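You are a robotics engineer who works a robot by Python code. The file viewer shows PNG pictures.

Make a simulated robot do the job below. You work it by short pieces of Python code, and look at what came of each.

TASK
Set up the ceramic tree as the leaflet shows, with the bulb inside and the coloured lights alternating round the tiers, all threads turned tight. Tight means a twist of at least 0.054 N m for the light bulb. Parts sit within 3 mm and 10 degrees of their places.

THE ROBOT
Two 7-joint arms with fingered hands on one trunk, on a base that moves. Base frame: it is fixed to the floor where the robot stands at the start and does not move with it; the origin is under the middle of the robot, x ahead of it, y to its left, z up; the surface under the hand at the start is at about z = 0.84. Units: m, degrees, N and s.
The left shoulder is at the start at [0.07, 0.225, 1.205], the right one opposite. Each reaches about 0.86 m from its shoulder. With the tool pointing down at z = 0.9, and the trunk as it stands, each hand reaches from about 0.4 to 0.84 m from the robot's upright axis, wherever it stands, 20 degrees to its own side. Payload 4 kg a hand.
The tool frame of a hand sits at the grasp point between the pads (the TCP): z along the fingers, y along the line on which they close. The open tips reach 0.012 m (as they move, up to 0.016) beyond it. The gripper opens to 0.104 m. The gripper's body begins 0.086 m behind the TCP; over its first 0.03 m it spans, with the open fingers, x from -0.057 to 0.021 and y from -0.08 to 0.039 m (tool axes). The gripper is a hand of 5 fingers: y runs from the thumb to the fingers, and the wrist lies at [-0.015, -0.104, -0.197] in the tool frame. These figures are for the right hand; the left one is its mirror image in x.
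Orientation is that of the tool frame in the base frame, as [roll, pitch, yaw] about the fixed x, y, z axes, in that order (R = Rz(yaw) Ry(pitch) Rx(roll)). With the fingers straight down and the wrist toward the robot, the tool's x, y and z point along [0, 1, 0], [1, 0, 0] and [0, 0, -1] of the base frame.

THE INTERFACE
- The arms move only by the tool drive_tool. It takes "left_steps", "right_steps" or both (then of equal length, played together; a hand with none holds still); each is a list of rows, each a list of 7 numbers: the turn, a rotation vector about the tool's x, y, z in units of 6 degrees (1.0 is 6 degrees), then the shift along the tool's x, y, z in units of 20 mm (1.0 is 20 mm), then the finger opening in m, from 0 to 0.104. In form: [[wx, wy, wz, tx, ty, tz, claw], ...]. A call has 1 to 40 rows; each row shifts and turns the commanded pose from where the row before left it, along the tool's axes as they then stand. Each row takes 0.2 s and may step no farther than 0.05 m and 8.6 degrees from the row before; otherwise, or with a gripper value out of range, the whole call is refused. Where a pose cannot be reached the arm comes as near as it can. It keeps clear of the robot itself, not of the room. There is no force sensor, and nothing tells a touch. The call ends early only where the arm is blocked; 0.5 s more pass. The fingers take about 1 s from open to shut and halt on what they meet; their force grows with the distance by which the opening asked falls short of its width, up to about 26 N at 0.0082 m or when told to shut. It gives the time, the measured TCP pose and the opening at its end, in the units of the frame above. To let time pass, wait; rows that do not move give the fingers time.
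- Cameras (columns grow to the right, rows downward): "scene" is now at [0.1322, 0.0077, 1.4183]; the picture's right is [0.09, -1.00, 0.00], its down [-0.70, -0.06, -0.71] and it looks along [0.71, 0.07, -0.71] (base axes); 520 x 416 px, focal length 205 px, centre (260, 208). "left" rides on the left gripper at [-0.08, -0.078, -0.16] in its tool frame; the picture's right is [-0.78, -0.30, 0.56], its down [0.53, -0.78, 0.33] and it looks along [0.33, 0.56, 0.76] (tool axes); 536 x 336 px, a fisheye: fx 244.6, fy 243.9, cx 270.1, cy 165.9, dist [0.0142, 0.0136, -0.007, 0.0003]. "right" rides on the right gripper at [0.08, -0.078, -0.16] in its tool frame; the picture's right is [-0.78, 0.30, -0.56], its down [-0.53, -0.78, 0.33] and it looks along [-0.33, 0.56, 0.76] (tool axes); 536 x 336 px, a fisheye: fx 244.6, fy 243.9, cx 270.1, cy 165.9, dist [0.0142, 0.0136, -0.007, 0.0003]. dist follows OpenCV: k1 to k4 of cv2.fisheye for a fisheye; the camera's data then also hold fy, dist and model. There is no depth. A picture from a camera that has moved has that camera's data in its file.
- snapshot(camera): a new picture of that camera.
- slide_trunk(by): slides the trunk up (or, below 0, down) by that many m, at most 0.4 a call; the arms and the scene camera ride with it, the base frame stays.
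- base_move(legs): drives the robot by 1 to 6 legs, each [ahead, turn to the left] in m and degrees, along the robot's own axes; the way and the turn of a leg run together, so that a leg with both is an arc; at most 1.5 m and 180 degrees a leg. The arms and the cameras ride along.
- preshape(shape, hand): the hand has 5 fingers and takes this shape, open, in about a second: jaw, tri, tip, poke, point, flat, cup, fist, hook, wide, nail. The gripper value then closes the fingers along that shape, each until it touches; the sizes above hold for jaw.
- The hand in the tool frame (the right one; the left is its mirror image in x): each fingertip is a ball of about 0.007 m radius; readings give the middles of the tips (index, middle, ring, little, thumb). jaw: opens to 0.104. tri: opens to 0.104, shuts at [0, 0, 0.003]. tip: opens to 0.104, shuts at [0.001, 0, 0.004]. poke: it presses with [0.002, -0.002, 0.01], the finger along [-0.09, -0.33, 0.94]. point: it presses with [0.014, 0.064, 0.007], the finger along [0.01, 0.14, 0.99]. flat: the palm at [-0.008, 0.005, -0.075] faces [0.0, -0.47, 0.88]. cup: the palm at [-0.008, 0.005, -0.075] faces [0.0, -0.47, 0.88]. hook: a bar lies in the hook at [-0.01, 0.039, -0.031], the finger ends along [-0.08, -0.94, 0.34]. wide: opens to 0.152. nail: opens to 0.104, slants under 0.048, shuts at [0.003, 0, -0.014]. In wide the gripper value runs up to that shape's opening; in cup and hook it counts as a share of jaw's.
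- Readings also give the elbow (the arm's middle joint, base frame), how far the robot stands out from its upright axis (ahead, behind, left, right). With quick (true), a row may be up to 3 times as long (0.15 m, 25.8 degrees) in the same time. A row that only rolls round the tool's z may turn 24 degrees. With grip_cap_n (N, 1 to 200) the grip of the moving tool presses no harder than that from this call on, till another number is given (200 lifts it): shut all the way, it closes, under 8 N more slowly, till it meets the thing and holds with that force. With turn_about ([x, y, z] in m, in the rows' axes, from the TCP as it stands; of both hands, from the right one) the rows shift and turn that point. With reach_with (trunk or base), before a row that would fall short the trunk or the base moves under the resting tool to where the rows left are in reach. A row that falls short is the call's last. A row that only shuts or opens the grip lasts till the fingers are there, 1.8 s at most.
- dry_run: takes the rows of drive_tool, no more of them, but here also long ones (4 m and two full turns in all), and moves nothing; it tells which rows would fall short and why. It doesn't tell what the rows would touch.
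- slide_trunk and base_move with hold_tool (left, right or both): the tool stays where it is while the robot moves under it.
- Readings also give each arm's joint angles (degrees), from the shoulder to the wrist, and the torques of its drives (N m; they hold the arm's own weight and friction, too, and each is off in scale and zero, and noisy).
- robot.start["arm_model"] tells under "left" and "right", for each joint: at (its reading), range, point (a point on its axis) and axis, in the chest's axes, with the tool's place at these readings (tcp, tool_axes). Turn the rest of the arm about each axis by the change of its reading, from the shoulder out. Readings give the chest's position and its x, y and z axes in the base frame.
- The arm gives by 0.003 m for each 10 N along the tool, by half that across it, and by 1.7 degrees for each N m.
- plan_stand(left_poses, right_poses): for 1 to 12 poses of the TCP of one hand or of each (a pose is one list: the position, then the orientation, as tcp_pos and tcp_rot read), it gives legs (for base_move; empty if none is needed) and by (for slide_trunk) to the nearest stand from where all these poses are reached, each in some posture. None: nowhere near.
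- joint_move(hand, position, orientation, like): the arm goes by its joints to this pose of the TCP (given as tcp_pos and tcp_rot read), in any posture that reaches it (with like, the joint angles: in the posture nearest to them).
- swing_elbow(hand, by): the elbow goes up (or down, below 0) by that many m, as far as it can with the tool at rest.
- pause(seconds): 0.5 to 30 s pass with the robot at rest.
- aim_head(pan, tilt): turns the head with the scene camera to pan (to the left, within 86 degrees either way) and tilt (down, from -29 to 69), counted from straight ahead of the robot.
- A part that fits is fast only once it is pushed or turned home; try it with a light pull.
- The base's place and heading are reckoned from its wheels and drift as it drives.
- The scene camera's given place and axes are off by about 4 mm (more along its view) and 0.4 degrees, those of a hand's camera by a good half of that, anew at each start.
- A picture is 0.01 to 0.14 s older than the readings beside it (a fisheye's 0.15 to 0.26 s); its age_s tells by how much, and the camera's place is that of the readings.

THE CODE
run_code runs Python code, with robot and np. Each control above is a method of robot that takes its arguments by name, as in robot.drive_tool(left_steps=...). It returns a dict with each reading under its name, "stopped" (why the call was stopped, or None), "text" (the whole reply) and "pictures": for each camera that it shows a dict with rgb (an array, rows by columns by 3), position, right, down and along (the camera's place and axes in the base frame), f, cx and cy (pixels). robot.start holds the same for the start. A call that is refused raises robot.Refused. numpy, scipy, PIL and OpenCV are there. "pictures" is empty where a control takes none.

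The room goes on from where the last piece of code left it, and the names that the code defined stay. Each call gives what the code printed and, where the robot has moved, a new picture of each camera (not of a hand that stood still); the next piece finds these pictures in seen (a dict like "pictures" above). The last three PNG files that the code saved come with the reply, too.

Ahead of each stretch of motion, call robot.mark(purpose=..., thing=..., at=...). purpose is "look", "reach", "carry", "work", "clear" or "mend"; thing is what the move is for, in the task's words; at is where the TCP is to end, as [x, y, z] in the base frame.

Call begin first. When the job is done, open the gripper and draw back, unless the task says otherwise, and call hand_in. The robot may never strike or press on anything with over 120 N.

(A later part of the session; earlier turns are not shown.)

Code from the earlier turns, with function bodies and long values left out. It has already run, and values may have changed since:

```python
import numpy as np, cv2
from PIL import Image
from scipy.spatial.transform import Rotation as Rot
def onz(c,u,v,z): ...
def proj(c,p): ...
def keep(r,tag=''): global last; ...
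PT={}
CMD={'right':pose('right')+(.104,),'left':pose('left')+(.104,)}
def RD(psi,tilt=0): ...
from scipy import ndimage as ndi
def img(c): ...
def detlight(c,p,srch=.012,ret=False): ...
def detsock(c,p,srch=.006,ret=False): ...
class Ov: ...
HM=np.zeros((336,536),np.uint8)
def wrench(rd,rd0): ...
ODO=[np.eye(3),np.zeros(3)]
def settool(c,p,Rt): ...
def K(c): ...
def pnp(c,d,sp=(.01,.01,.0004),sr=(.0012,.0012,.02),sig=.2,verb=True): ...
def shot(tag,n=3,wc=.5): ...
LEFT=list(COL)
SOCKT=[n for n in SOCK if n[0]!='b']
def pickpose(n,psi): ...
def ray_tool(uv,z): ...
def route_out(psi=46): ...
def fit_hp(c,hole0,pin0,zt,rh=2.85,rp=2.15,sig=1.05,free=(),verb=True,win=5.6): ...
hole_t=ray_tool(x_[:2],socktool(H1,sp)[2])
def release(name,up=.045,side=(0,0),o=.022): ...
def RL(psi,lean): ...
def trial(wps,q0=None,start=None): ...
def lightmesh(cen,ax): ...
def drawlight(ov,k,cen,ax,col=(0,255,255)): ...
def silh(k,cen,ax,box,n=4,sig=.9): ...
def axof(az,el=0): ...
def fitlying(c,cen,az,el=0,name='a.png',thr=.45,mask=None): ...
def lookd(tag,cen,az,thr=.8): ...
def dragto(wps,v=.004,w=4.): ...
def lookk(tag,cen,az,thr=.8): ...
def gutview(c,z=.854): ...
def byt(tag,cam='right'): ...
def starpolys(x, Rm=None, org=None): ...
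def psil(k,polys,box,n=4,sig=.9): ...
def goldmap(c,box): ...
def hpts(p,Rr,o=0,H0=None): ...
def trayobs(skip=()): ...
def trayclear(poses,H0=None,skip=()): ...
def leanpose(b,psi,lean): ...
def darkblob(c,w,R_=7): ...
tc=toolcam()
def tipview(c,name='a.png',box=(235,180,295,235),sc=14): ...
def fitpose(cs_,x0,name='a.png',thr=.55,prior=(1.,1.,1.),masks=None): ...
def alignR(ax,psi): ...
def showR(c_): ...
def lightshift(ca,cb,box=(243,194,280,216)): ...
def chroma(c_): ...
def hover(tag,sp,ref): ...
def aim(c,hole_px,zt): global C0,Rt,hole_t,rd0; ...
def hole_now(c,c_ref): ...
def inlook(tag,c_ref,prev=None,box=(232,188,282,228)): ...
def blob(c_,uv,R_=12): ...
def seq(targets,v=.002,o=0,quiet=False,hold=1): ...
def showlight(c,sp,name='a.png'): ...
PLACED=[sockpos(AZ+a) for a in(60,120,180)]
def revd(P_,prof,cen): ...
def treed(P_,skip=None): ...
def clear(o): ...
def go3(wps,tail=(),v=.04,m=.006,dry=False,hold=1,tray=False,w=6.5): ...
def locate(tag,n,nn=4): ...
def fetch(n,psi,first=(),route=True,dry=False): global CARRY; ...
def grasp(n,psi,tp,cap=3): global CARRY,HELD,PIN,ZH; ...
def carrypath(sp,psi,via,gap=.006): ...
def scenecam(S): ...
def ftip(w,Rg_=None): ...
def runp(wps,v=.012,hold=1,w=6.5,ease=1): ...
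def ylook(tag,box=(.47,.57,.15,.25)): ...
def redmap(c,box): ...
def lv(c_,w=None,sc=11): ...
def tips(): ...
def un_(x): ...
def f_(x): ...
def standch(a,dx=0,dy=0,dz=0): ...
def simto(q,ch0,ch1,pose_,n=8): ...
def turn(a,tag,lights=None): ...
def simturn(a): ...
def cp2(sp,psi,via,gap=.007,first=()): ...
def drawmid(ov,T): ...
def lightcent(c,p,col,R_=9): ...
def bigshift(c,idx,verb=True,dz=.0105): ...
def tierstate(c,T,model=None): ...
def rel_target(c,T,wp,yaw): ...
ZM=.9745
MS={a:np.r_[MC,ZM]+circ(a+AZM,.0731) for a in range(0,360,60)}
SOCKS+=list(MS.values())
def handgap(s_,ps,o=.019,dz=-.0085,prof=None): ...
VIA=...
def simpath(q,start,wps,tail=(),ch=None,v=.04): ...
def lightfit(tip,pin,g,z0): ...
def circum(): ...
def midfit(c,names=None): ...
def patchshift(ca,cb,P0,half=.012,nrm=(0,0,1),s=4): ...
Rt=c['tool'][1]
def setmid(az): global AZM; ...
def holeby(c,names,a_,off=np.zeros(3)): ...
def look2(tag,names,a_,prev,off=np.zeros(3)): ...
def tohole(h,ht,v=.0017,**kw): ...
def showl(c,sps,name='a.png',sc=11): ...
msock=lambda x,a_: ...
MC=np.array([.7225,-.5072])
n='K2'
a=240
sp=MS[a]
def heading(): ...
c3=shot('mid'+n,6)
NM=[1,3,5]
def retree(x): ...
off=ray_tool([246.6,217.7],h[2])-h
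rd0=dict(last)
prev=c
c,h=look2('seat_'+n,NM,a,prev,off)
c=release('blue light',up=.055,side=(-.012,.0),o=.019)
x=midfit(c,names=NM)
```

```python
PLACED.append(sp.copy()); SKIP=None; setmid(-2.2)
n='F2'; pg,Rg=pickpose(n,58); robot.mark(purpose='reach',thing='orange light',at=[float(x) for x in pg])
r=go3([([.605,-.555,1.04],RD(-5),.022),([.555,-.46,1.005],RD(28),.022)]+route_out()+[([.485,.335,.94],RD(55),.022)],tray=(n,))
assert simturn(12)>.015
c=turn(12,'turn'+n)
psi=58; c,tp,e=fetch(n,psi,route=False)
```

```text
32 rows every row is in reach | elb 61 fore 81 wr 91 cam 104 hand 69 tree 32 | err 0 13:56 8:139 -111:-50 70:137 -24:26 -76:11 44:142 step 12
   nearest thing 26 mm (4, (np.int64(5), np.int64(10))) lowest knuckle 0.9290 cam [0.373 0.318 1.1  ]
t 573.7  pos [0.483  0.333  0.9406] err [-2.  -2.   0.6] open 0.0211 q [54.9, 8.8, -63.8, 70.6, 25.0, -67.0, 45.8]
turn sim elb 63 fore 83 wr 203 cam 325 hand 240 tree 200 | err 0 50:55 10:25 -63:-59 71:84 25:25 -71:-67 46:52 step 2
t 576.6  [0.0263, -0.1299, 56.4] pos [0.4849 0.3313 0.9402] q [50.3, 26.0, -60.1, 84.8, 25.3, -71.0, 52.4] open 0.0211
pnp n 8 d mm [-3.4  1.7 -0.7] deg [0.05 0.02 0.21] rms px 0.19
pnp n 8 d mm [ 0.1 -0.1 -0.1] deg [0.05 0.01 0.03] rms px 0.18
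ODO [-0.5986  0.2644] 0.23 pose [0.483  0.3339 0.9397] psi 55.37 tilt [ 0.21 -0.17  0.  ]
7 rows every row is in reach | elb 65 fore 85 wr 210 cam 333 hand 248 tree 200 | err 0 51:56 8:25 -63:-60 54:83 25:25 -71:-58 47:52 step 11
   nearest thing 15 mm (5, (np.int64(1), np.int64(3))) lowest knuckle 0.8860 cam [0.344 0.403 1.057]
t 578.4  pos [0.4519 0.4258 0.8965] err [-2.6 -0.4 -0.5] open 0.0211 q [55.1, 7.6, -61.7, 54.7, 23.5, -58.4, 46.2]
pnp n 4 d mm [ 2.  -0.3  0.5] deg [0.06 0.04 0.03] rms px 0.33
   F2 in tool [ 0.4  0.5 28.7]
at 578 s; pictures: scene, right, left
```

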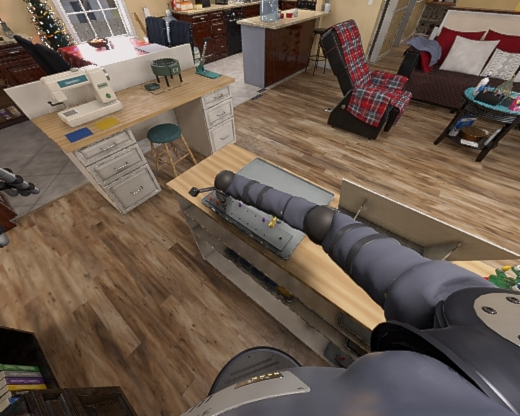

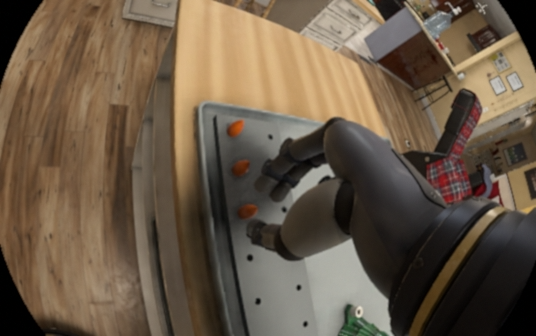

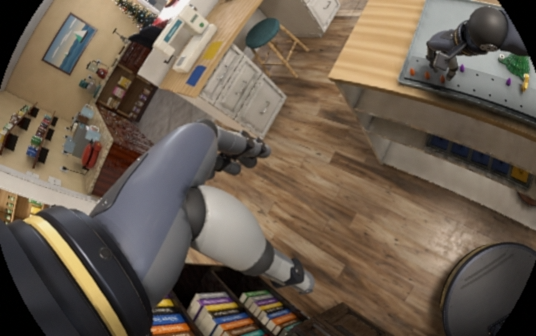

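```python
def dethole(k,p,srch=.004):
    uv=proj(k,p); s=k['f']/np.linalg.norm(p-k['position']); R_=int(s*(srch+.006))+3; x0,y0=int(uv[0])-R_,int(uv[1])-R_
    if x0<0 or y0<0 or x0+2*R_>=535 or y0+2*R_>=335: return None
    if HM[max(int(uv[1])-4,0):int(uv[1])+5,max(int(uv[0])-4,0):int(uv[0])+5].any(): return None
    w=cv2.resize(img(k)[y0:y0+2*R_+1,x0:x0+2*R_+1].astype(np.float32).mean(2),None,fx=4,fy=4,interpolation=cv2.INTER_CUBIC); bg=cv2.medianBlur(np.clip(w,0,255).astype(np.uint8),int(s*.012*4)//2*2+1).astype(np.float32); d=1-w/(bg+1)
    lab,nn=ndi.label(d>.2); best=None
    for i in range(1,nn+1):
        m=lab==i; ar=m.sum()/16/s**2*1e6
        if not 8<ar<60 or m[0].any() or m[-1].any() or m[:,0].any() or m[:,-1].any(): continue
        cy,cx=ndi.center_of_mass(np.minimum(d,.35)*m); q=np.array([x0+(cx+.5)/4-.5,y0+(cy+.5)/4-.5]); dd=np.linalg.norm(q-uv)
        if dd<srch*s and (best is None or dd<best[0]): best=(dd,q)
    return None if best is None else best[1]
ALLL=['F%d'%i for i in range(8)]+['K%d'%i for i in range(7)]
for n_ in ALLL: PT['h'+n_]=np.r_[PT[n_][:2],.857]
def detect(c,lights=(),socks=(),srch=.006,tol=2.5):
    k=K(c); d={}
    for n in lights:
        q=detlight(k,PT[n],srch+.003)
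        if q is not None: d[n]=q
    for n in socks:
        q=detsock(k,PT[n],srch)
        if q is not None: d[n]=q
    for n in ALLL:
        if n not in LEFT and np.linalg.norm(PT[n]-c['tool'][0])>.015:
            q=dethole(k,PT['h'+n],srch)
            if q is not None: d['h'+n]=q
    if len(d)>3:
        e={n:(onz(k,*q,PT[n][2])-PT[n])[:2]*1e3 for n,q in d.items()}; med=np.median(list(e.values()),0); d={n:q for n,q in d.items() if np.linalg.norm(e[n]-med)<tol}
    return d
for t in ['turnF2','backK2','preF2']:
    c_=dict(byt(t)); d=detect(c_,LEFT,SOCKT); settool(c_,*pnp(c_,d,sp=(.005,.005,.0007))); k=K(c_); print({n_:((onz(k,*q,PT[n_][2])-PT[n_])[:2]*1e3).round(1).tolist() for n_,q in d.items()})
for ps in (40,45,50,58):
    pg,Rg=pickpose(n,ps); trayclear([(pg,Rg,.021)],skip=(n,))
c,tp,e=locate('pre'+n,n)
```

```text
pnp n 15 d mm [ 0.  -0.3 -0. ] deg [0.05 0.02 0.04] rms px 0.2
{'F0': [-0.0, -0.2], 'F1': [0.0, -0.4], 'F2': [0.0, -0.3], 'K1': [0.0, -0.2], 'K3': [-0.6, -0.1], 'K6': [-0.1, -0.1], 't1': [-0.0, -0.7], 'apex': [0.1, -0.1], 'hF3': [0.1, 0.3], 'hF4': [0.1, 0.3], 'hF5': [0.1, 0.1], 'hF6': [0.2, -0.0], 'hK0': [-0.0, 0.5], 'hK2': [-0.1, 0.4], 'hK5': [-0.2, 0.1]}
pnp n 16 d mm [ 0.1 -0.3 -0.2] deg [0.06 0.04 0.06] rms px 0.22
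{'F0': [-0.1, -0.3], 'F1': [-0.1, -0.4], 'F2': [0.0, -0.4], 'K1': [0.0, -0.3], 'K3': [0.0, -0.4], 'K6': [-0.3, 0.3], 't1': [0.1, -0.2], 'apex': [0.3, -0.3], 'hF3': [0.1, 0.5], 'hF4': [0.0, 0.3], 'hF5': [-0.0, -0.0], 'hF6': [-0.0, -0.2], 'hK0': [-0.1, 0.4], 'hK2': [0.0, 0.6], 'hK4': [0.1, 0.3], 'hK5': [0.0, 0.1]}
pnp n 8 d mm [ 1.6 -0.5  0.4] deg [ 0.06  0.04 -0.04] rms px 0.33
{'F0': [-0.1, -0.6], 'F1': [-0.7, -0.3], 'F2': [-0.5, 0.5], 't0': [-0.2, -0.5], 'hF3': [0.2, 0.2], 'hF4': [0.3, 0.0], 'hK0': [0.4, 0.3], 'hK4': [0.3, -0.1]}
   nearest thing 10 mm (0, (np.int64(1), np.int64(2))) lowest knuckle 0.8620 cam [0.342 0.438 1.033]
   nearest thing 8 mm (0, (np.int64(1), np.int64(2))) lowest knuckle 0.8620 cam [0.341 0.428 1.033]
   nearest thing 6 mm (0, (np.int64(1), np.int64(2))) lowest knuckle 0.8620 cam [0.342 0.419 1.033]
   nearest thing 4 mm (0, (np.int64(1), np.int64(2))) lowest knuckle 0.8620 cam [0.344 0.403 1.033]
pnp n 8 d mm [ 1.6 -0.5  0.4] deg [ 0.05  0.04 -0.05] rms px 0.33
   F2 in tool [ 0.1  0.9 28.6]
at 578 s; pictures: none, as the robot has not moved
```

```python
for n_ in ALLL: PT['h'+n_][2]=.8566
a=180; sp=MS[a]; DEST=sp+[0,0,.016]; c2=grasp(n,48,tp,cap=7)
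```

```text
6 rows every row is in reach | elb 128 fore 148 wr 285 cam 412 hand 340 tree 200 | err 0 54:55 3:7 -62:-62 48:54 17:23 -59:-58 47:57 step 4
t 579.7  pos [0.4535 0.427  0.8739] err [-1.   0.8  0.9] open 0.0202 q [54.0, 3.3, -61.5, 48.4, 16.2, -59.4, 57.3]
pnp n 7 d mm [ 1.4 -0.9  0.3] deg [0.04 0.04 0.32] rms px 0.26
   F2 in tool [ 0.3 -0.1  4.8]
t 580.8 open 0.0039 tips [[9.5, 7.6, 3.9], [-7.4, 9.8, 4.5], [-0.3, -9.7, 2.8]] 
pnp n 6 d mm [ 1.2 -0.4 -0.2] deg [ 0.02  0.04 -0.14] rms px 0.34
   F2 in tool [-0.1 -0.2  4.2]
t 582.4 stopped None pos [0.4536 0.4265 0.9066] err mm [-0.9  0.3 -0.4] deg [ 0.2 -0.4  0.1] open 0.0037 q [56.1, 5.7, -62.1, 54.5, 18.7, -64.7, 57.3]
   tips [[9.5, 7.6, 3.9], [-9.6, 10.0, 4.5], [-0.3, -9.7, 2.8]] held [ 0.1 -0.1] 4.5
at 582 s; pictures: scene, right, a.png
```

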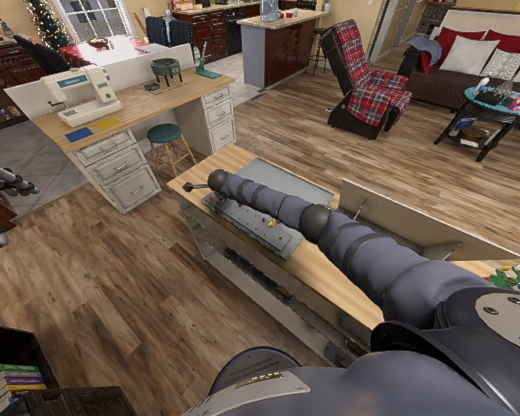

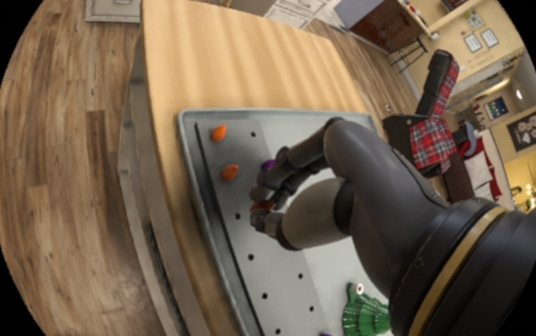

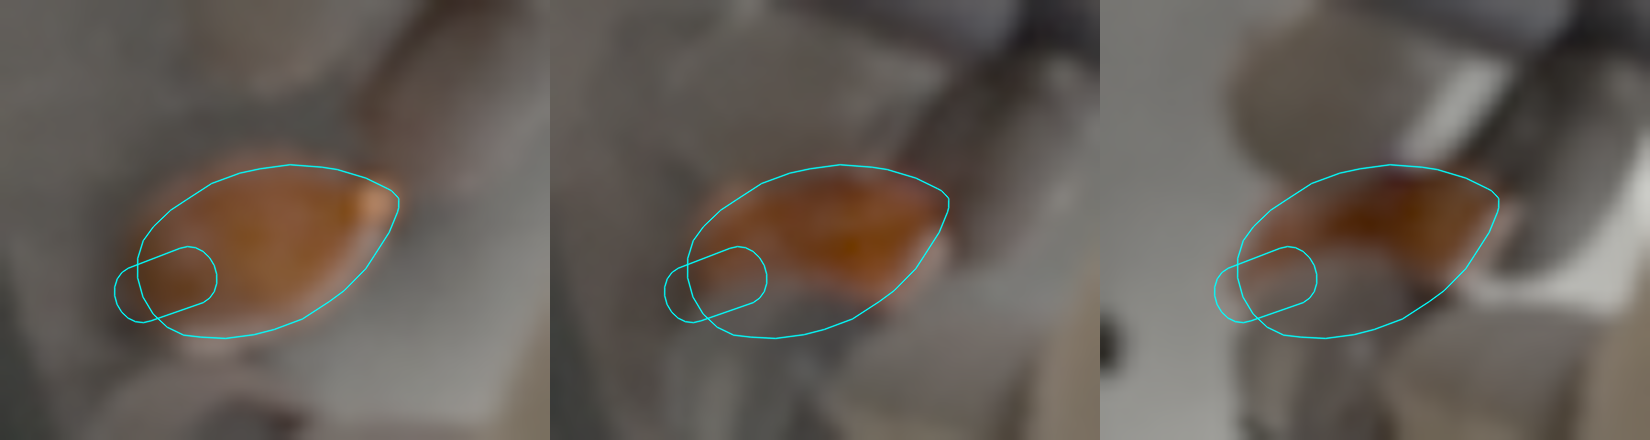

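```python
def turnback(n,wps):
    global c3
    go3(wps,v=.025,tray=(n,)); c3=shot('mid'+n,6); print(last['right_opening'],heading())
    assert last['right_opening']>.001 and simturn(44.6-heading())>.015
    c=turn(round(44.9-heading(),1),'back'+n); print(heading(),last['right_opening'],circum())
    Image.fromarray(np.hstack([Ov(c2,(232,188,282,228),14,gamma=.6).im,Ov(c,(232,188,282,228),14,gamma=.6).im])).save('a.png'); return c
c=turnback(n,[([.47,.395,.925],RD(49),0),([.505,.33,.935],RD(50),0)])
```

```text
8 rows every row is in reach | elb 61 fore 81 wr 193 cam 316 hand 228 tree 200 | err 0 50:56 7:26 -62:-59 56:82 19:24 -72:-65 55:57 step 6
   nearest thing 32 mm (0, (np.int64(1), np.int64(3))) lowest knuckle 0.8991 cam [0.392 0.322 1.095]
t 584.2  pos [0.5031 0.3303 0.9356] err [-1.9  0.3  0.6] open 0.0037 q [49.9, 26.1, -59.1, 82.7, 23.3, -71.6, 55.5]
0.0037 56.63259266428895
turn sim elb 65 fore 85 wr 193 cam 316 hand 228 tree 200 | err 0 51:55 9:24 -64:-60 67:81 24:24 -71:-67 49:55 step 2
t 587.0  [0.0278, -0.1351, 44.9] pos [0.5016 0.3326 0.9363] q [55.4, 9.2, -63.8, 68.3, 23.6, -67.4, 49.3] open 0.0035
pnp n 16 d mm [ 2.5 -2.3 -1.7] deg [ 0.07  0.02 -0.74] rms px 0.26
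pnp n 16 d mm [ 0.1 -0.1 -0.1] deg [0.05 0.02 0.02] rms px 0.25
ODO [-2.125   4.2384] -0.49 pose [0.504  0.3305 0.9344] psi 49.84 tilt [ 0.11 -0.39  0.  ]
44.41377623015784 0.0035 [-0.9741  1.4826]
at 587 s; pictures: scene, right, left, a.png
```

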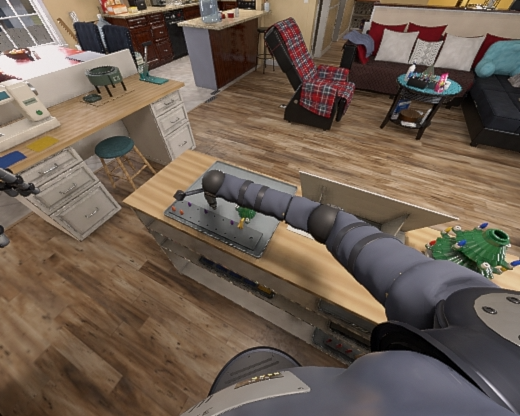

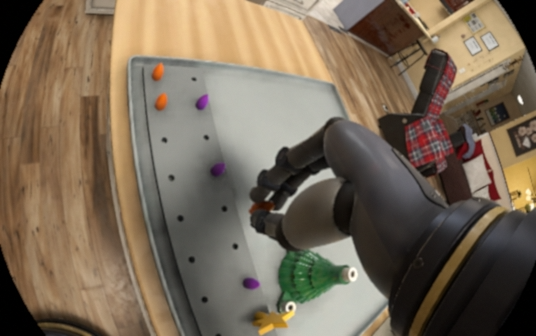

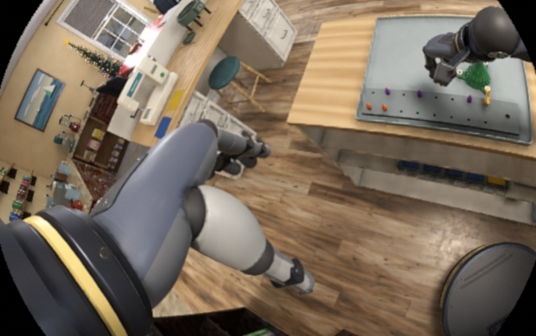

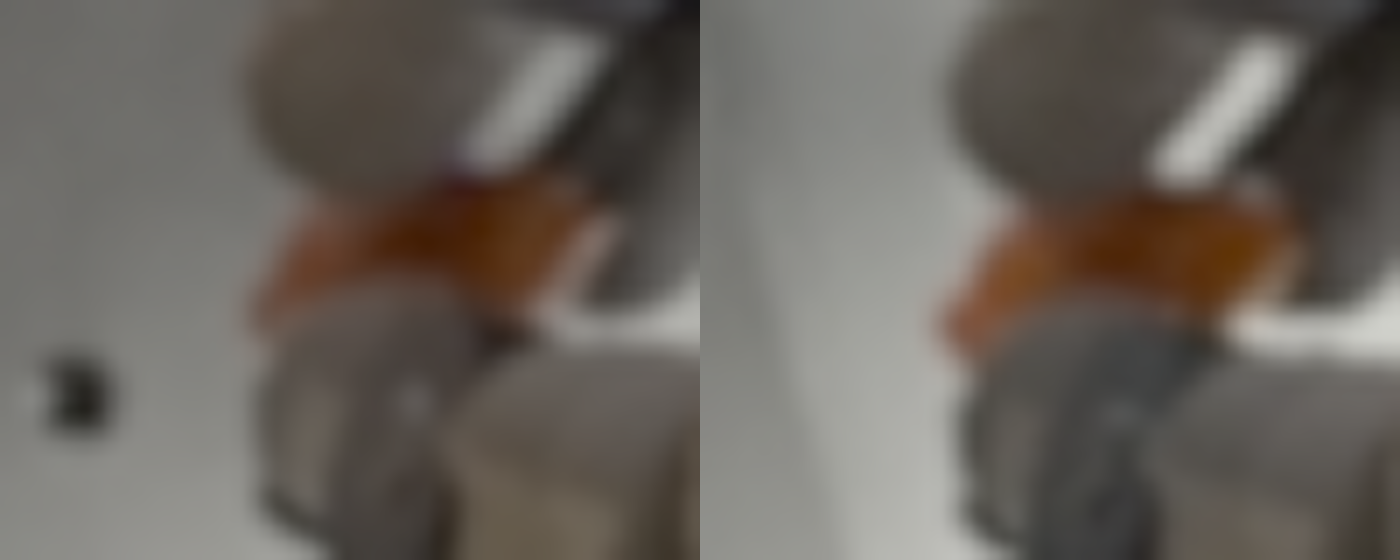

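```python
def odoturn(deg):
    pv=np.array([.52,.33,0]); Rz=Rot.from_euler('z',deg,degrees=True).as_matrix(); t=pv-Rz@pv
    ODO[0],ODO[1]=Rz@ODO[0],Rz@ODO[1]+t; p,Rr,o=CMD['right']; CMD['right']=(Rz@p+t,Rz@Rr,o)
odoturn(.28)
SKIP=sp; PIN=np.array([-.0003,.0003]); ZH=.0045; robot.mark(purpose='carry',thing='orange light',at=[float(x) for x in DEST])
r=go3(*cp2(sp,120,VIA[a],gap=.008,first=[([.503,.27,.962],RD(48),0)]),v=.039)
H0,st=hover('h_'+n,sp,c); print(last['right_opening'],(np.array(last['right_fingertips'])[[0,1,4]]*1e3).round(1).tolist(),circum())
```

```text
36 rows every row is in reach | elb 55 fore 75 wr 94 cam 186 hand 63 tree 19 | err 0 14:81 11:136 -112:-54 47:138 -47:27 -79:99 43:120 step 17
t 594.7  pos [ 0.6477 -0.5061  1.0099] err [-1.6 -1.3  3.4] open 0.0051 q [67.7, 100.8, -103.7, 48.4, -36.0, 94.1, 41.9]
plate [0. 0. 0.] 0.53 gap 11.2 pred hole px [245.1 214.8] pin px [250.6 211.1]
0.0051 [[9.0, 5.9, 4.0], [-8.9, 9.4, 3.6], [0.8, -9.0, 2.4]] [-1.1029  1.7536]
at 595 s; pictures: scene, right, a.png
```

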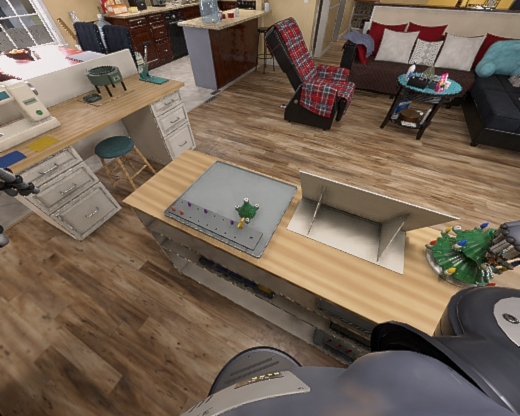

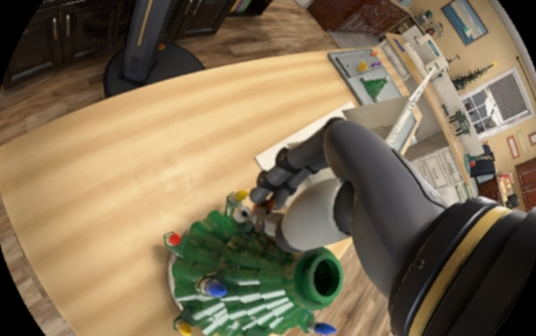

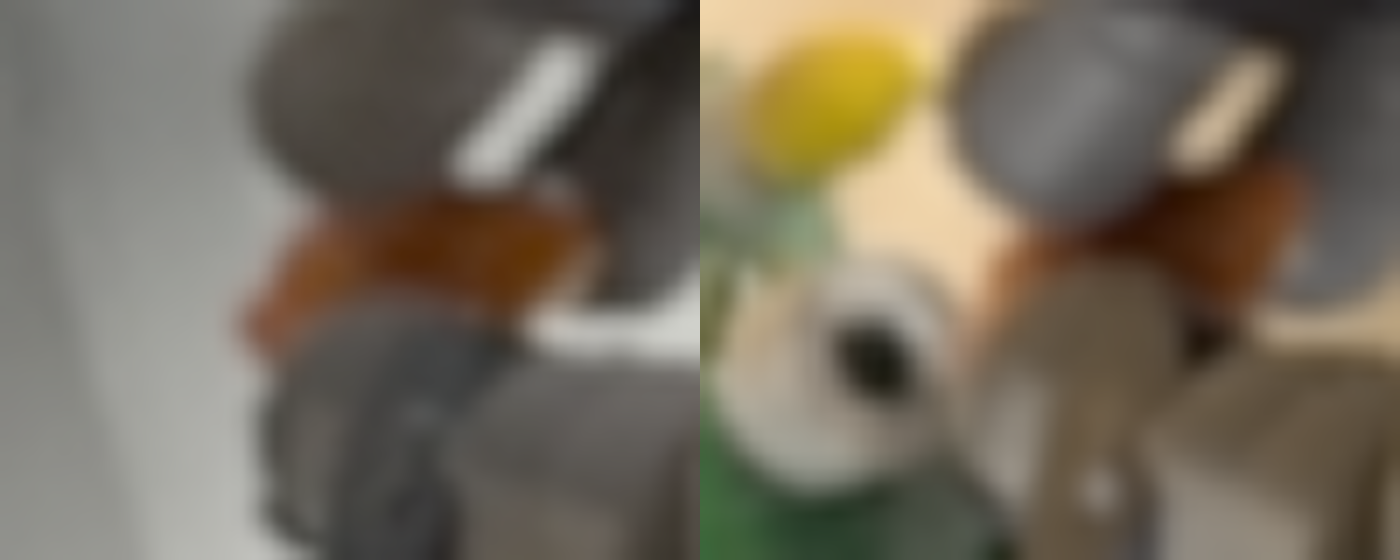

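```python
H0=shot('h2_'+n,14); zt=st[2]; print(lightshift(byt('h_'+n),H0),circum(),last['right_opening'])
x1=fit_hp(H0,np.array([244.2,213.2]),None,zt,rh=3,sig=.95,win=4.6)
box=(236,194,280,224); ov=Ov(H0,box,20,gamma=.6); h=ray_tool(x1[:2],zt); ov.hc(tc,h,.003); ov.hc(tc,h,.0072)
cen,ax=lightfit([275,201],[251.6,212.3],circum(),5.5); drawlight(ov,tc,cen,ax)
Image.fromarray(np.hstack([Ov(H0,box,20,gamma=.6).im,ov.im])).save('a.png'); print(h*1e3)
k=K(H0)
for nm,P0,col in (('b240',MS[240],'b'),('b0',MS[0],'b'),('r211',SOCKS[3],'r'),('y151',SOCKS[2],'y')):
    q=lightcent(H0,P0+[0,0,.0105],col,12 if nm=='b240' else 7); print(nm,None if q is None else ((onz(k,*q,P0[2]+.0105)-P0)[:2]*1e3).round(1))
print('hole',((onz(k,*x1[:2],ZM)-sp)*1e3).round(1))
```

```text
(array([-0.01, -0.01]), np.float32(-0.0), 1.0) [-1.1029  1.7536] 0.0051
hole [243.89 213.39] pin [0. 0.] r [3.   2.15 0.95] rms 11.2
light [-1.13  0.9   5.93  0.02  0.06] [ 0.2 -0.3  0.1 -0.2  0.  -0.7  0.4] tilt 3.8 pin end [-1.5 -0.2 23.7]
[ 0.3152 -0.1754 35.1765]
b240 [0.1 0.8]
b0 [-1.1 -0.5]
r211 [-2.1  1.2]
y151 [-0.4  1.6]
hole [-1.7 -0.3  0. ]
at 595 s; pictures: a.png
```

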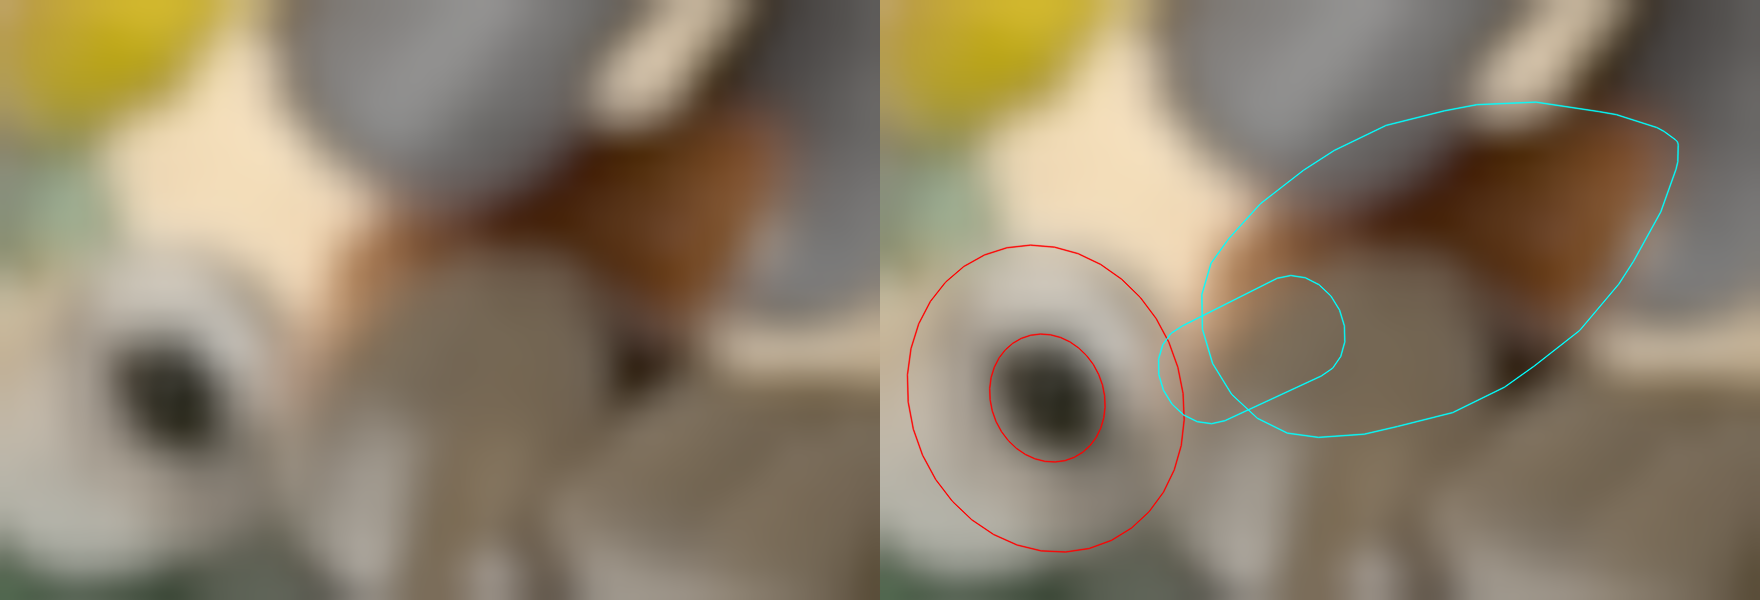

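```python
def relshift(ca,cb,feats,verb=True):
    A_=[];b_=[]
    for P0,hf in feats:
        try: d,cc=patchshift(ca,cb,P0,hf)
        except Exception: continue
        if cc<.9: continue
        v=(P0-cb['position']); v=v[:2]/-v[2]; A_+=[[1,0,v[0]],[0,1,v[1]]]; b_+=list(d)
    A_=np.array(A_+[[0,0,.3]]); b_=np.array(b_+[0]); x=np.linalg.lstsq(A_,b_,rcond=None)[0]
    if verb: print('   scene shift',x.round(2),'res',(A_@x-b_)[:-1].round(1))
    return x*1e-3
def look3(tag,prev):
    c=shot(tag,10); w=H0['tool'][0]+H0['tool'][1]@hole_t+relshift(H0,c,FEAT); h=c['tool'][1].T@(w-c['tool'][0])
    print('   hole in tool',(h*1e3).round(1),'px',proj(tc,h).round(1),'F',wrench(last,rd0)[0],'open',last['right_opening'],circum().round(1))
    ov=Ov(c,box,20,gamma=.7); ov.hc(tc,h,.003); ov.hc(tc,h,.0072); Image.fromarray(np.hstack([Ov(prev,box,20,gamma=.7).im,ov.im])).save('a.png'); return c,h
FEAT=[(MS[240]+[0,0,.008],.014),(SOCKS[3]+[0,0,.006],.014),(np.r_[MC,1.034],.019),(MS[0]+[0,0,.012],.009)]
aim(H0,x1[:2],zt); pin_t=ray_tool([251.6,212.3],.0237); c=H0
p=CMD['right'][0]; d=Rt@(hole_t-pin_t-[0,0,.0048]); seq([p+d*[1,1,.6],p+d],v=.0025); c,h=look3('in_'+n,H0); print(pin_t*1e3)
```

```text
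t 595.8  pos [ 0.6457 -0.5047  1.0035] err [-2.   0.8  3.7]
   scene shift [ 0.69  0.78 -3.51] res [-0.3  0.1 -0.1  0.  -2.7 -1.9  3.   1.7]
   hole in tool [-2.4 -0.1 32.5] px [247.7 214.2] F [-0.1  0.4 -1. ] open 0.0038 [-1.1  1.7]
[-1.4936 -0.365  23.7   ]
at 596 s; pictures: scene, right, a.png
```

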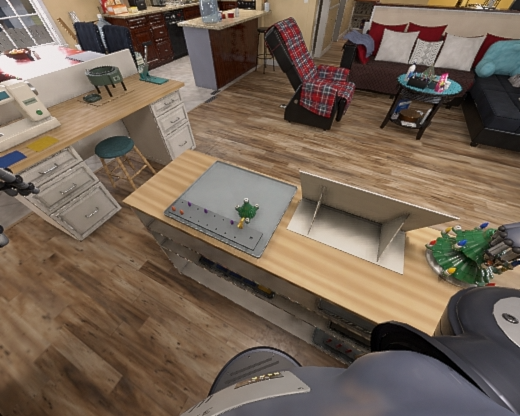

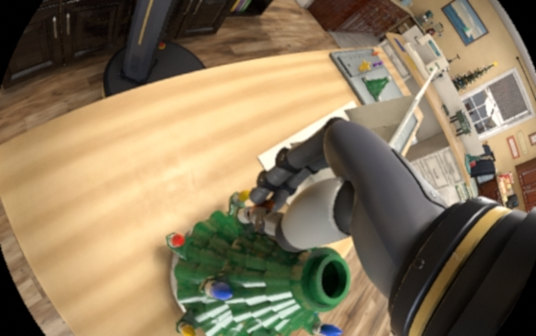

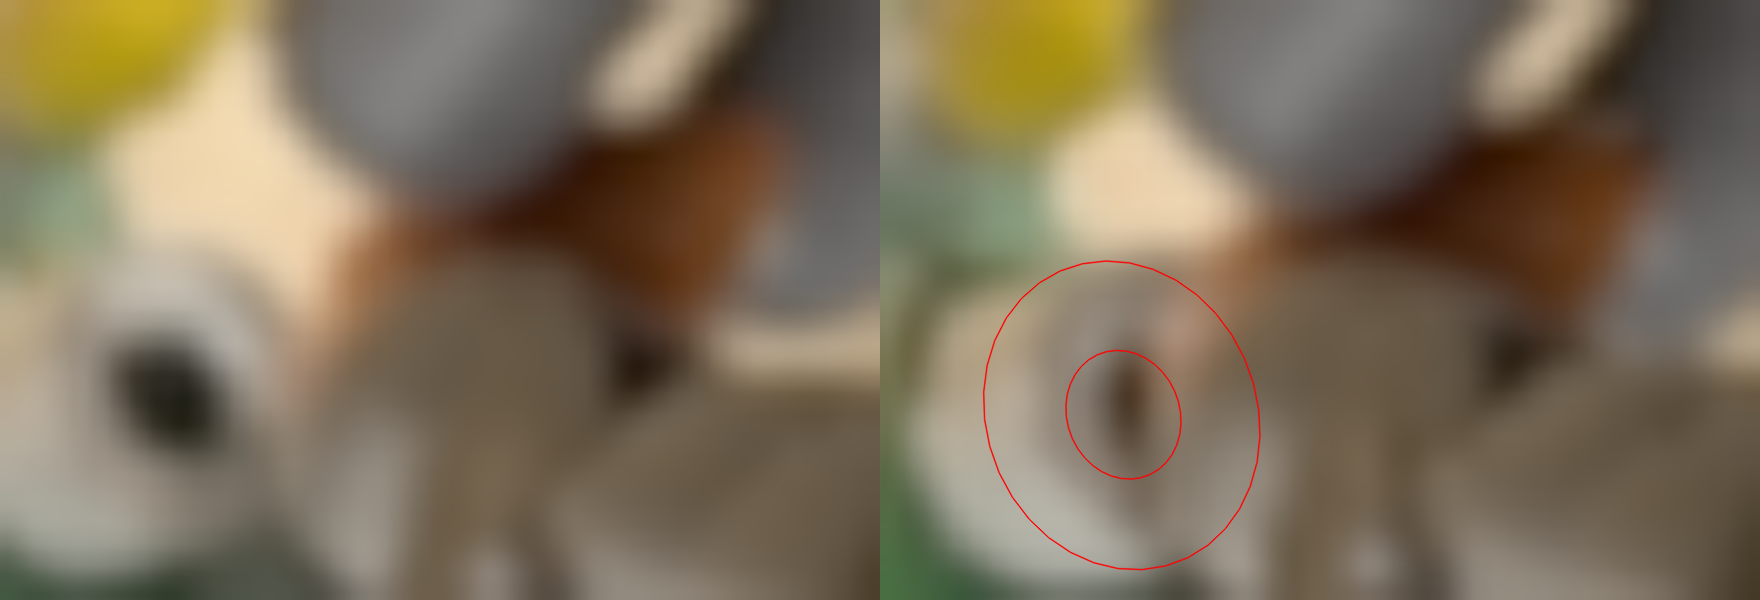

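```python
FEAT=FEAT[:3]; prev=c; c,h=look3('in_b'+n,H0); print(lightshift(H0,c,(256,196,280,212)))
```

```text
scene shift [ 0.21 -0.08 -0.07] res [ 0.6  0.1 -0.3 -0.1 -0.3  0.1]
   hole in tool [-1.5 -0.7 29.1] px [248.6 213.7] F [-0.1  0.4 -1. ] open 0.0038 [-1.1  1.7]
(array([-0.46,  0.21]), np.float32(0.6), 0.986)
at 596 s; pictures: a.png
```

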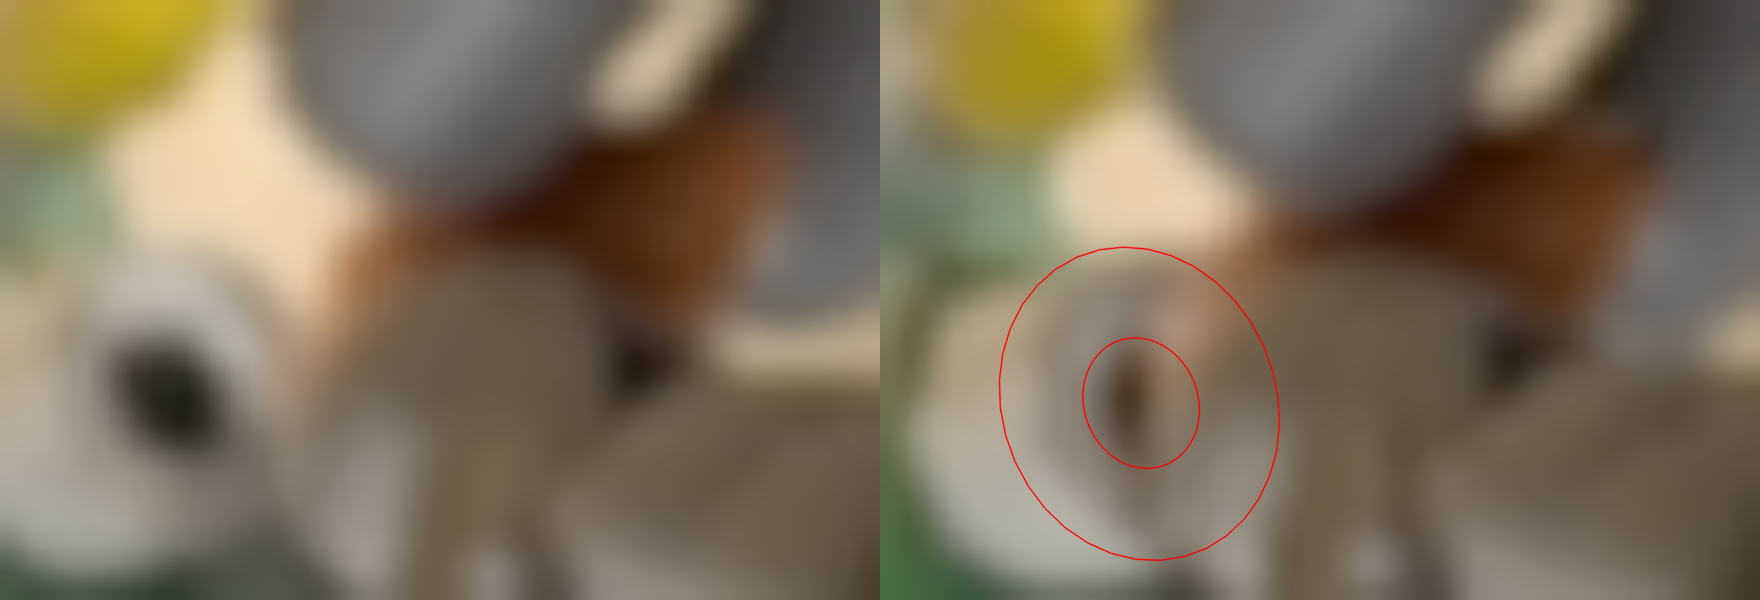

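```python
h2=ray_tool([249.2,213.6],h[2]); hole_t=hole_t+(h2-h); rd0=dict(last)
tohole(h2,[-.0015,-.0002,.0212],v=.002); prev=c; c,h=look3('in2_'+n,prev); print(lightshift(prev,c,(256,196,280,212)))
```

```text
t 597.0  err [-2.2 -1.   4.2]
   scene shift [ 0.04 -0.5  -0.92] res [ 0.9 -0.1 -0.5 -0.2 -0.4  0.2]
   hole in tool [-1.1 -0.4 21.5] px [252.4 211.6] F [ 0.4 -0.8  1.2] open 0.0033 [-1.4  2.8]
(array([0.12, 0.02]), np.float32(-1.1), 0.996)
at 597 s; pictures: scene, right, a.png
```

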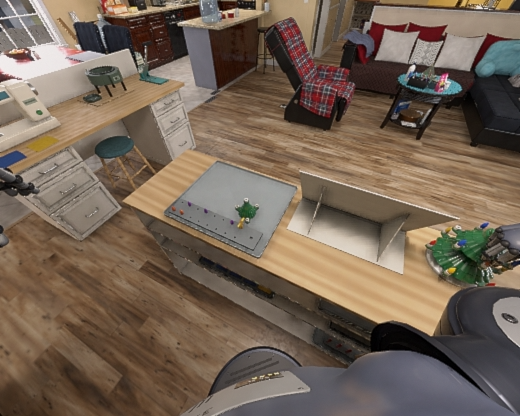

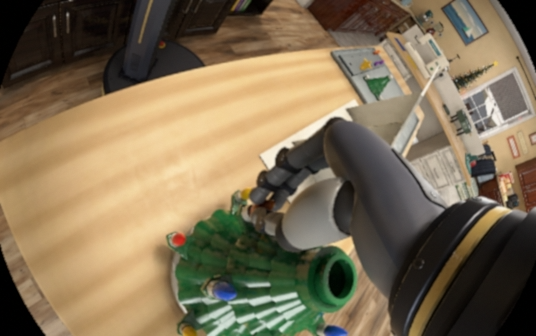

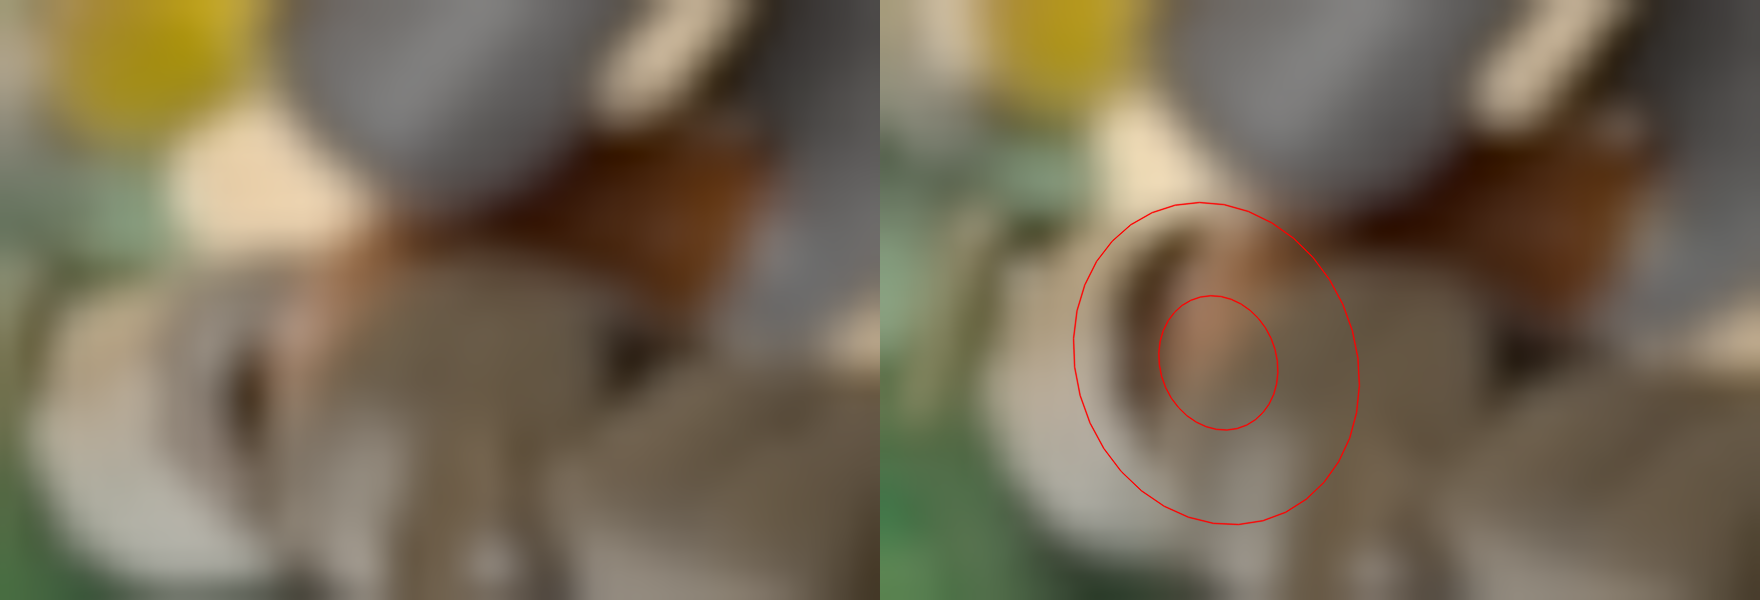

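```python
robot.mark(purpose='work',thing='orange light',at=[float(x) for x in sp+[0,0,.015]])
tohole(h,[-.0011,.0004,.0172]); prev=c; c,h=look3('seat_'+n,prev); print(lightshift(prev,c,(256,196,280,212)))
```

```text
t 598.1  err [-4.   1.2  3.8]
   scene shift [-1.5  -0.17 -1.07] res [ 1.   0.  -0.7 -0.1 -0.4  0.1]
   hole in tool [-0.8  0.  17.6] px [254.6 210.3] F [ 0.4 -0.7  0.2] open 0.0033 [-1.4  2.8]
(array([ 0.09, -0.04]), np.float32(-0.9), 0.996)
at 598 s; pictures: scene, right, a.png
```

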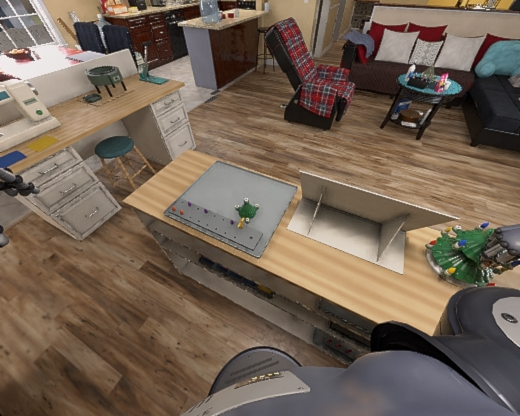

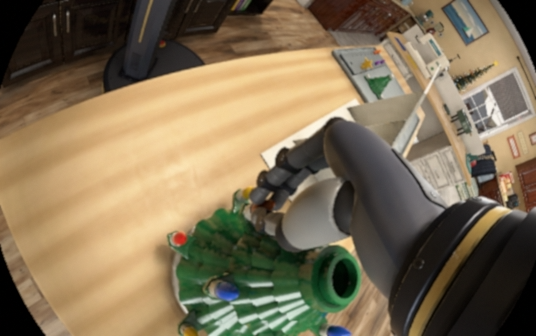

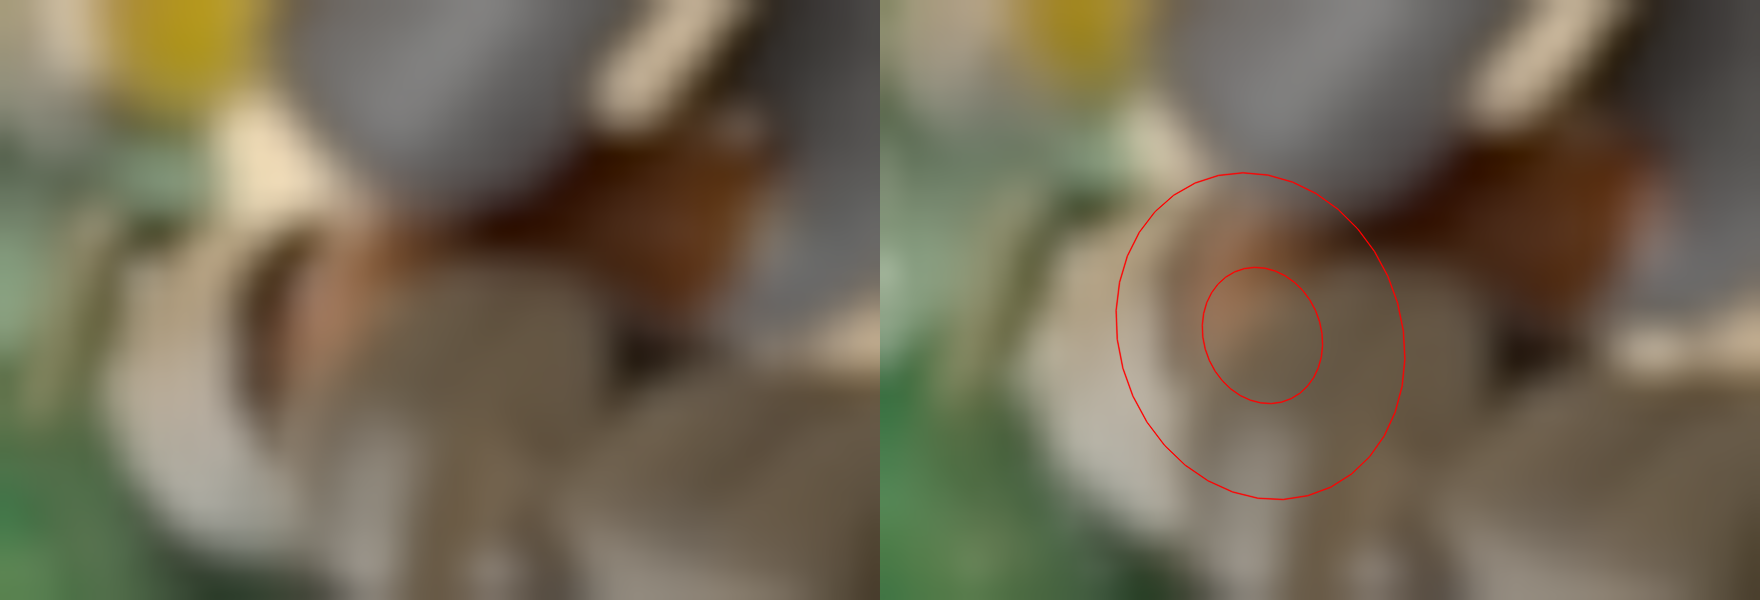

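```python
c=release('orange light',up=.05,side=(-.02,-.006),o=.019); CARRY=np.zeros((0,4)); x=np.r_[MC,ZM,0,0,0]; showl(c,[MS[180],MS[240],MS[120]])
```

```text
t 601.3  [ 0.6263 -0.5115  1.0415] 0.0208
at 601 s; pictures: scene, right, a.png
```

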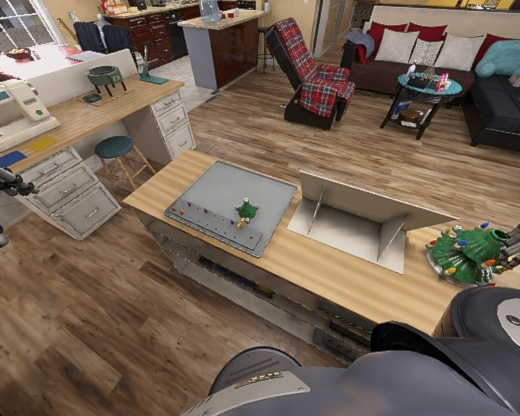

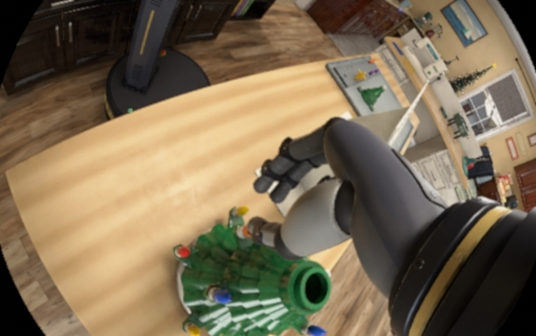

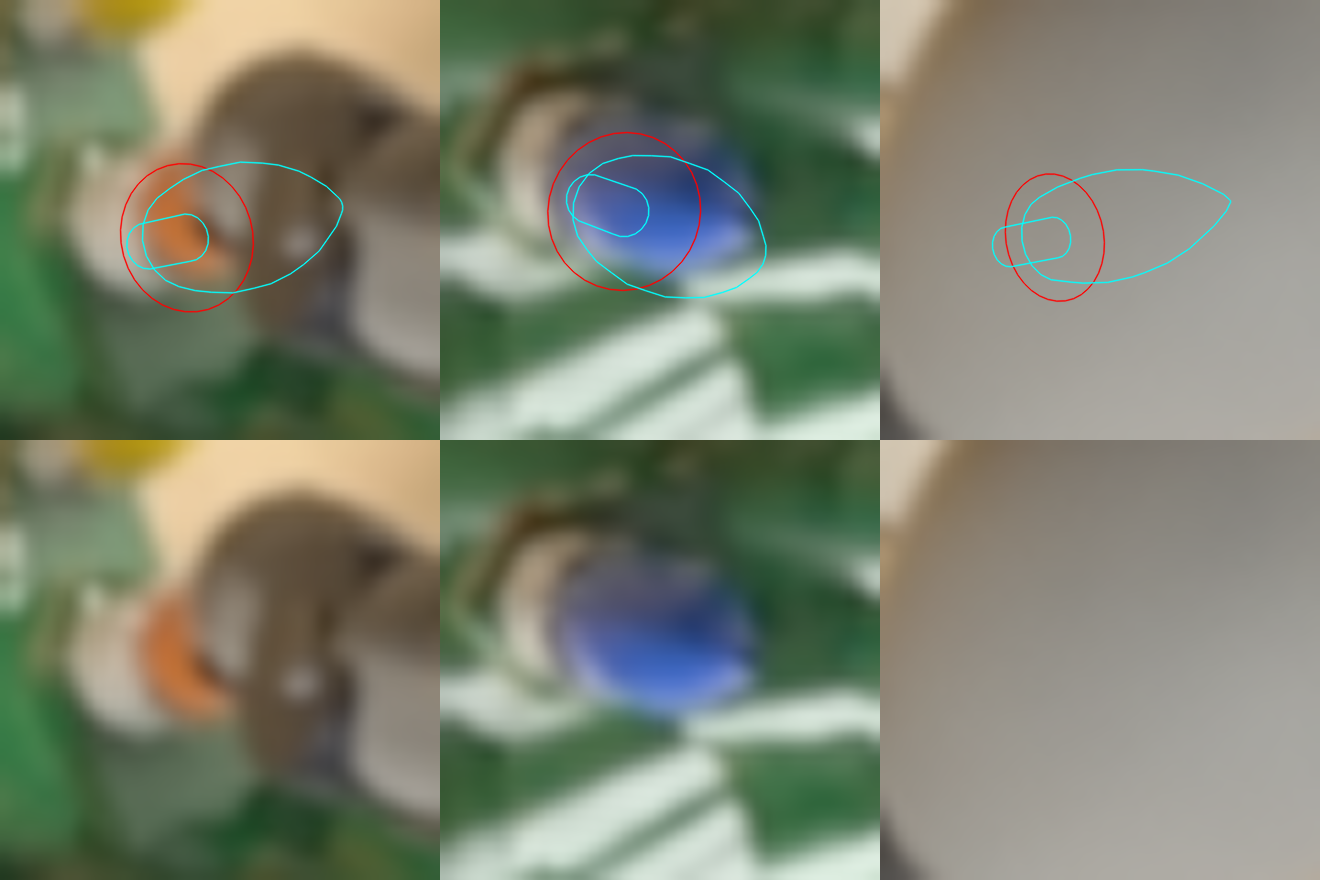

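```python
PLACED.append(sp.copy()); SKIP=None
n='F1'; pg,Rg=pickpose(n,50); robot.mark(purpose='reach',thing='orange light',at=[float(x) for x in pg])
r=go3([([.585,-.48,1.035],RD(98),.022),([.548,-.42,1.0],RD(68),.022)]+route_out()+[([.48,.345,.94],RD(53),.022)],tray=(n,))
assert simturn(21)>.015
c=turn(21,'turn'+n)
psi=50; c,tp,e=fetch(n,psi,route=False)
```

```text
31 rows every row is in reach | elb 83 fore 103 wr 90 cam 184 hand 60 tree 33 | err 0 3:70 4:133 -110:-37 57:137 -40:26 -79:95 42:115 step 16
   nearest thing 28 mm (4, (np.int64(5), np.int64(8))) lowest knuckle 0.9290 cam [0.368 0.331 1.1  ]
t 607.8  pos [0.4787 0.3454 0.942 ] err [-1.3  0.4  2. ] open 0.0227 q [53.3, 5.0, -58.9, 67.4, 20.5, -69.1, 44.7]
turn sim elb 55 fore 75 wr 217 cam 339 hand 252 tree 200 | err 0 42:52 9:34 -58:-49 71:92 21:22 -76:-70 45:55 step 3
t 611.8  [0.0277, -0.1295, 65.6] pos [0.4841 0.3402 0.9414] q [42.0, 34.3, -48.9, 91.8, 22.5, -76.2, 54.7] open 0.0227
pnp n 15 d mm [-2.8  3.4 -0.9] deg [0.04 0.02 0.63] rms px 0.23
pnp n 15 d mm [ 0.1 -0.1 -0.1] deg [0.03 0.01 0.02] rms px 0.22
ODO [ 0.5694 -0.396 ] 0.44 pose [0.4819 0.344  0.9409] psi 52.94 tilt [-0.19  0.24  0.  ]
7 rows every row is in reach | elb 57 fore 77 wr 224 cam 347 hand 259 tree 200 | err 0 43:54 11:33 -53:-49 52:91 16:22 -77:-63 54:56 step 13
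   nearest thing 16 mm (5, (np.int64(1), np.int64(1))) lowest knuckle 0.8859 cam [0.341 0.461 1.057]
t 613.4  pos [0.4542 0.4677 0.8971] err [ 0.3 -0.6  0.2] open 0.0227 q [53.5, 10.5, -51.8, 51.6, 16.0, -63.1, 52.8]
pnp n 8 d mm [0.  0.6 0.9] deg [ 0.06  0.01 -0.15] rms px 0.31
   F1 in tool [-0.3  0.1 29.8]
at 613 s; pictures: scene, right, left
```

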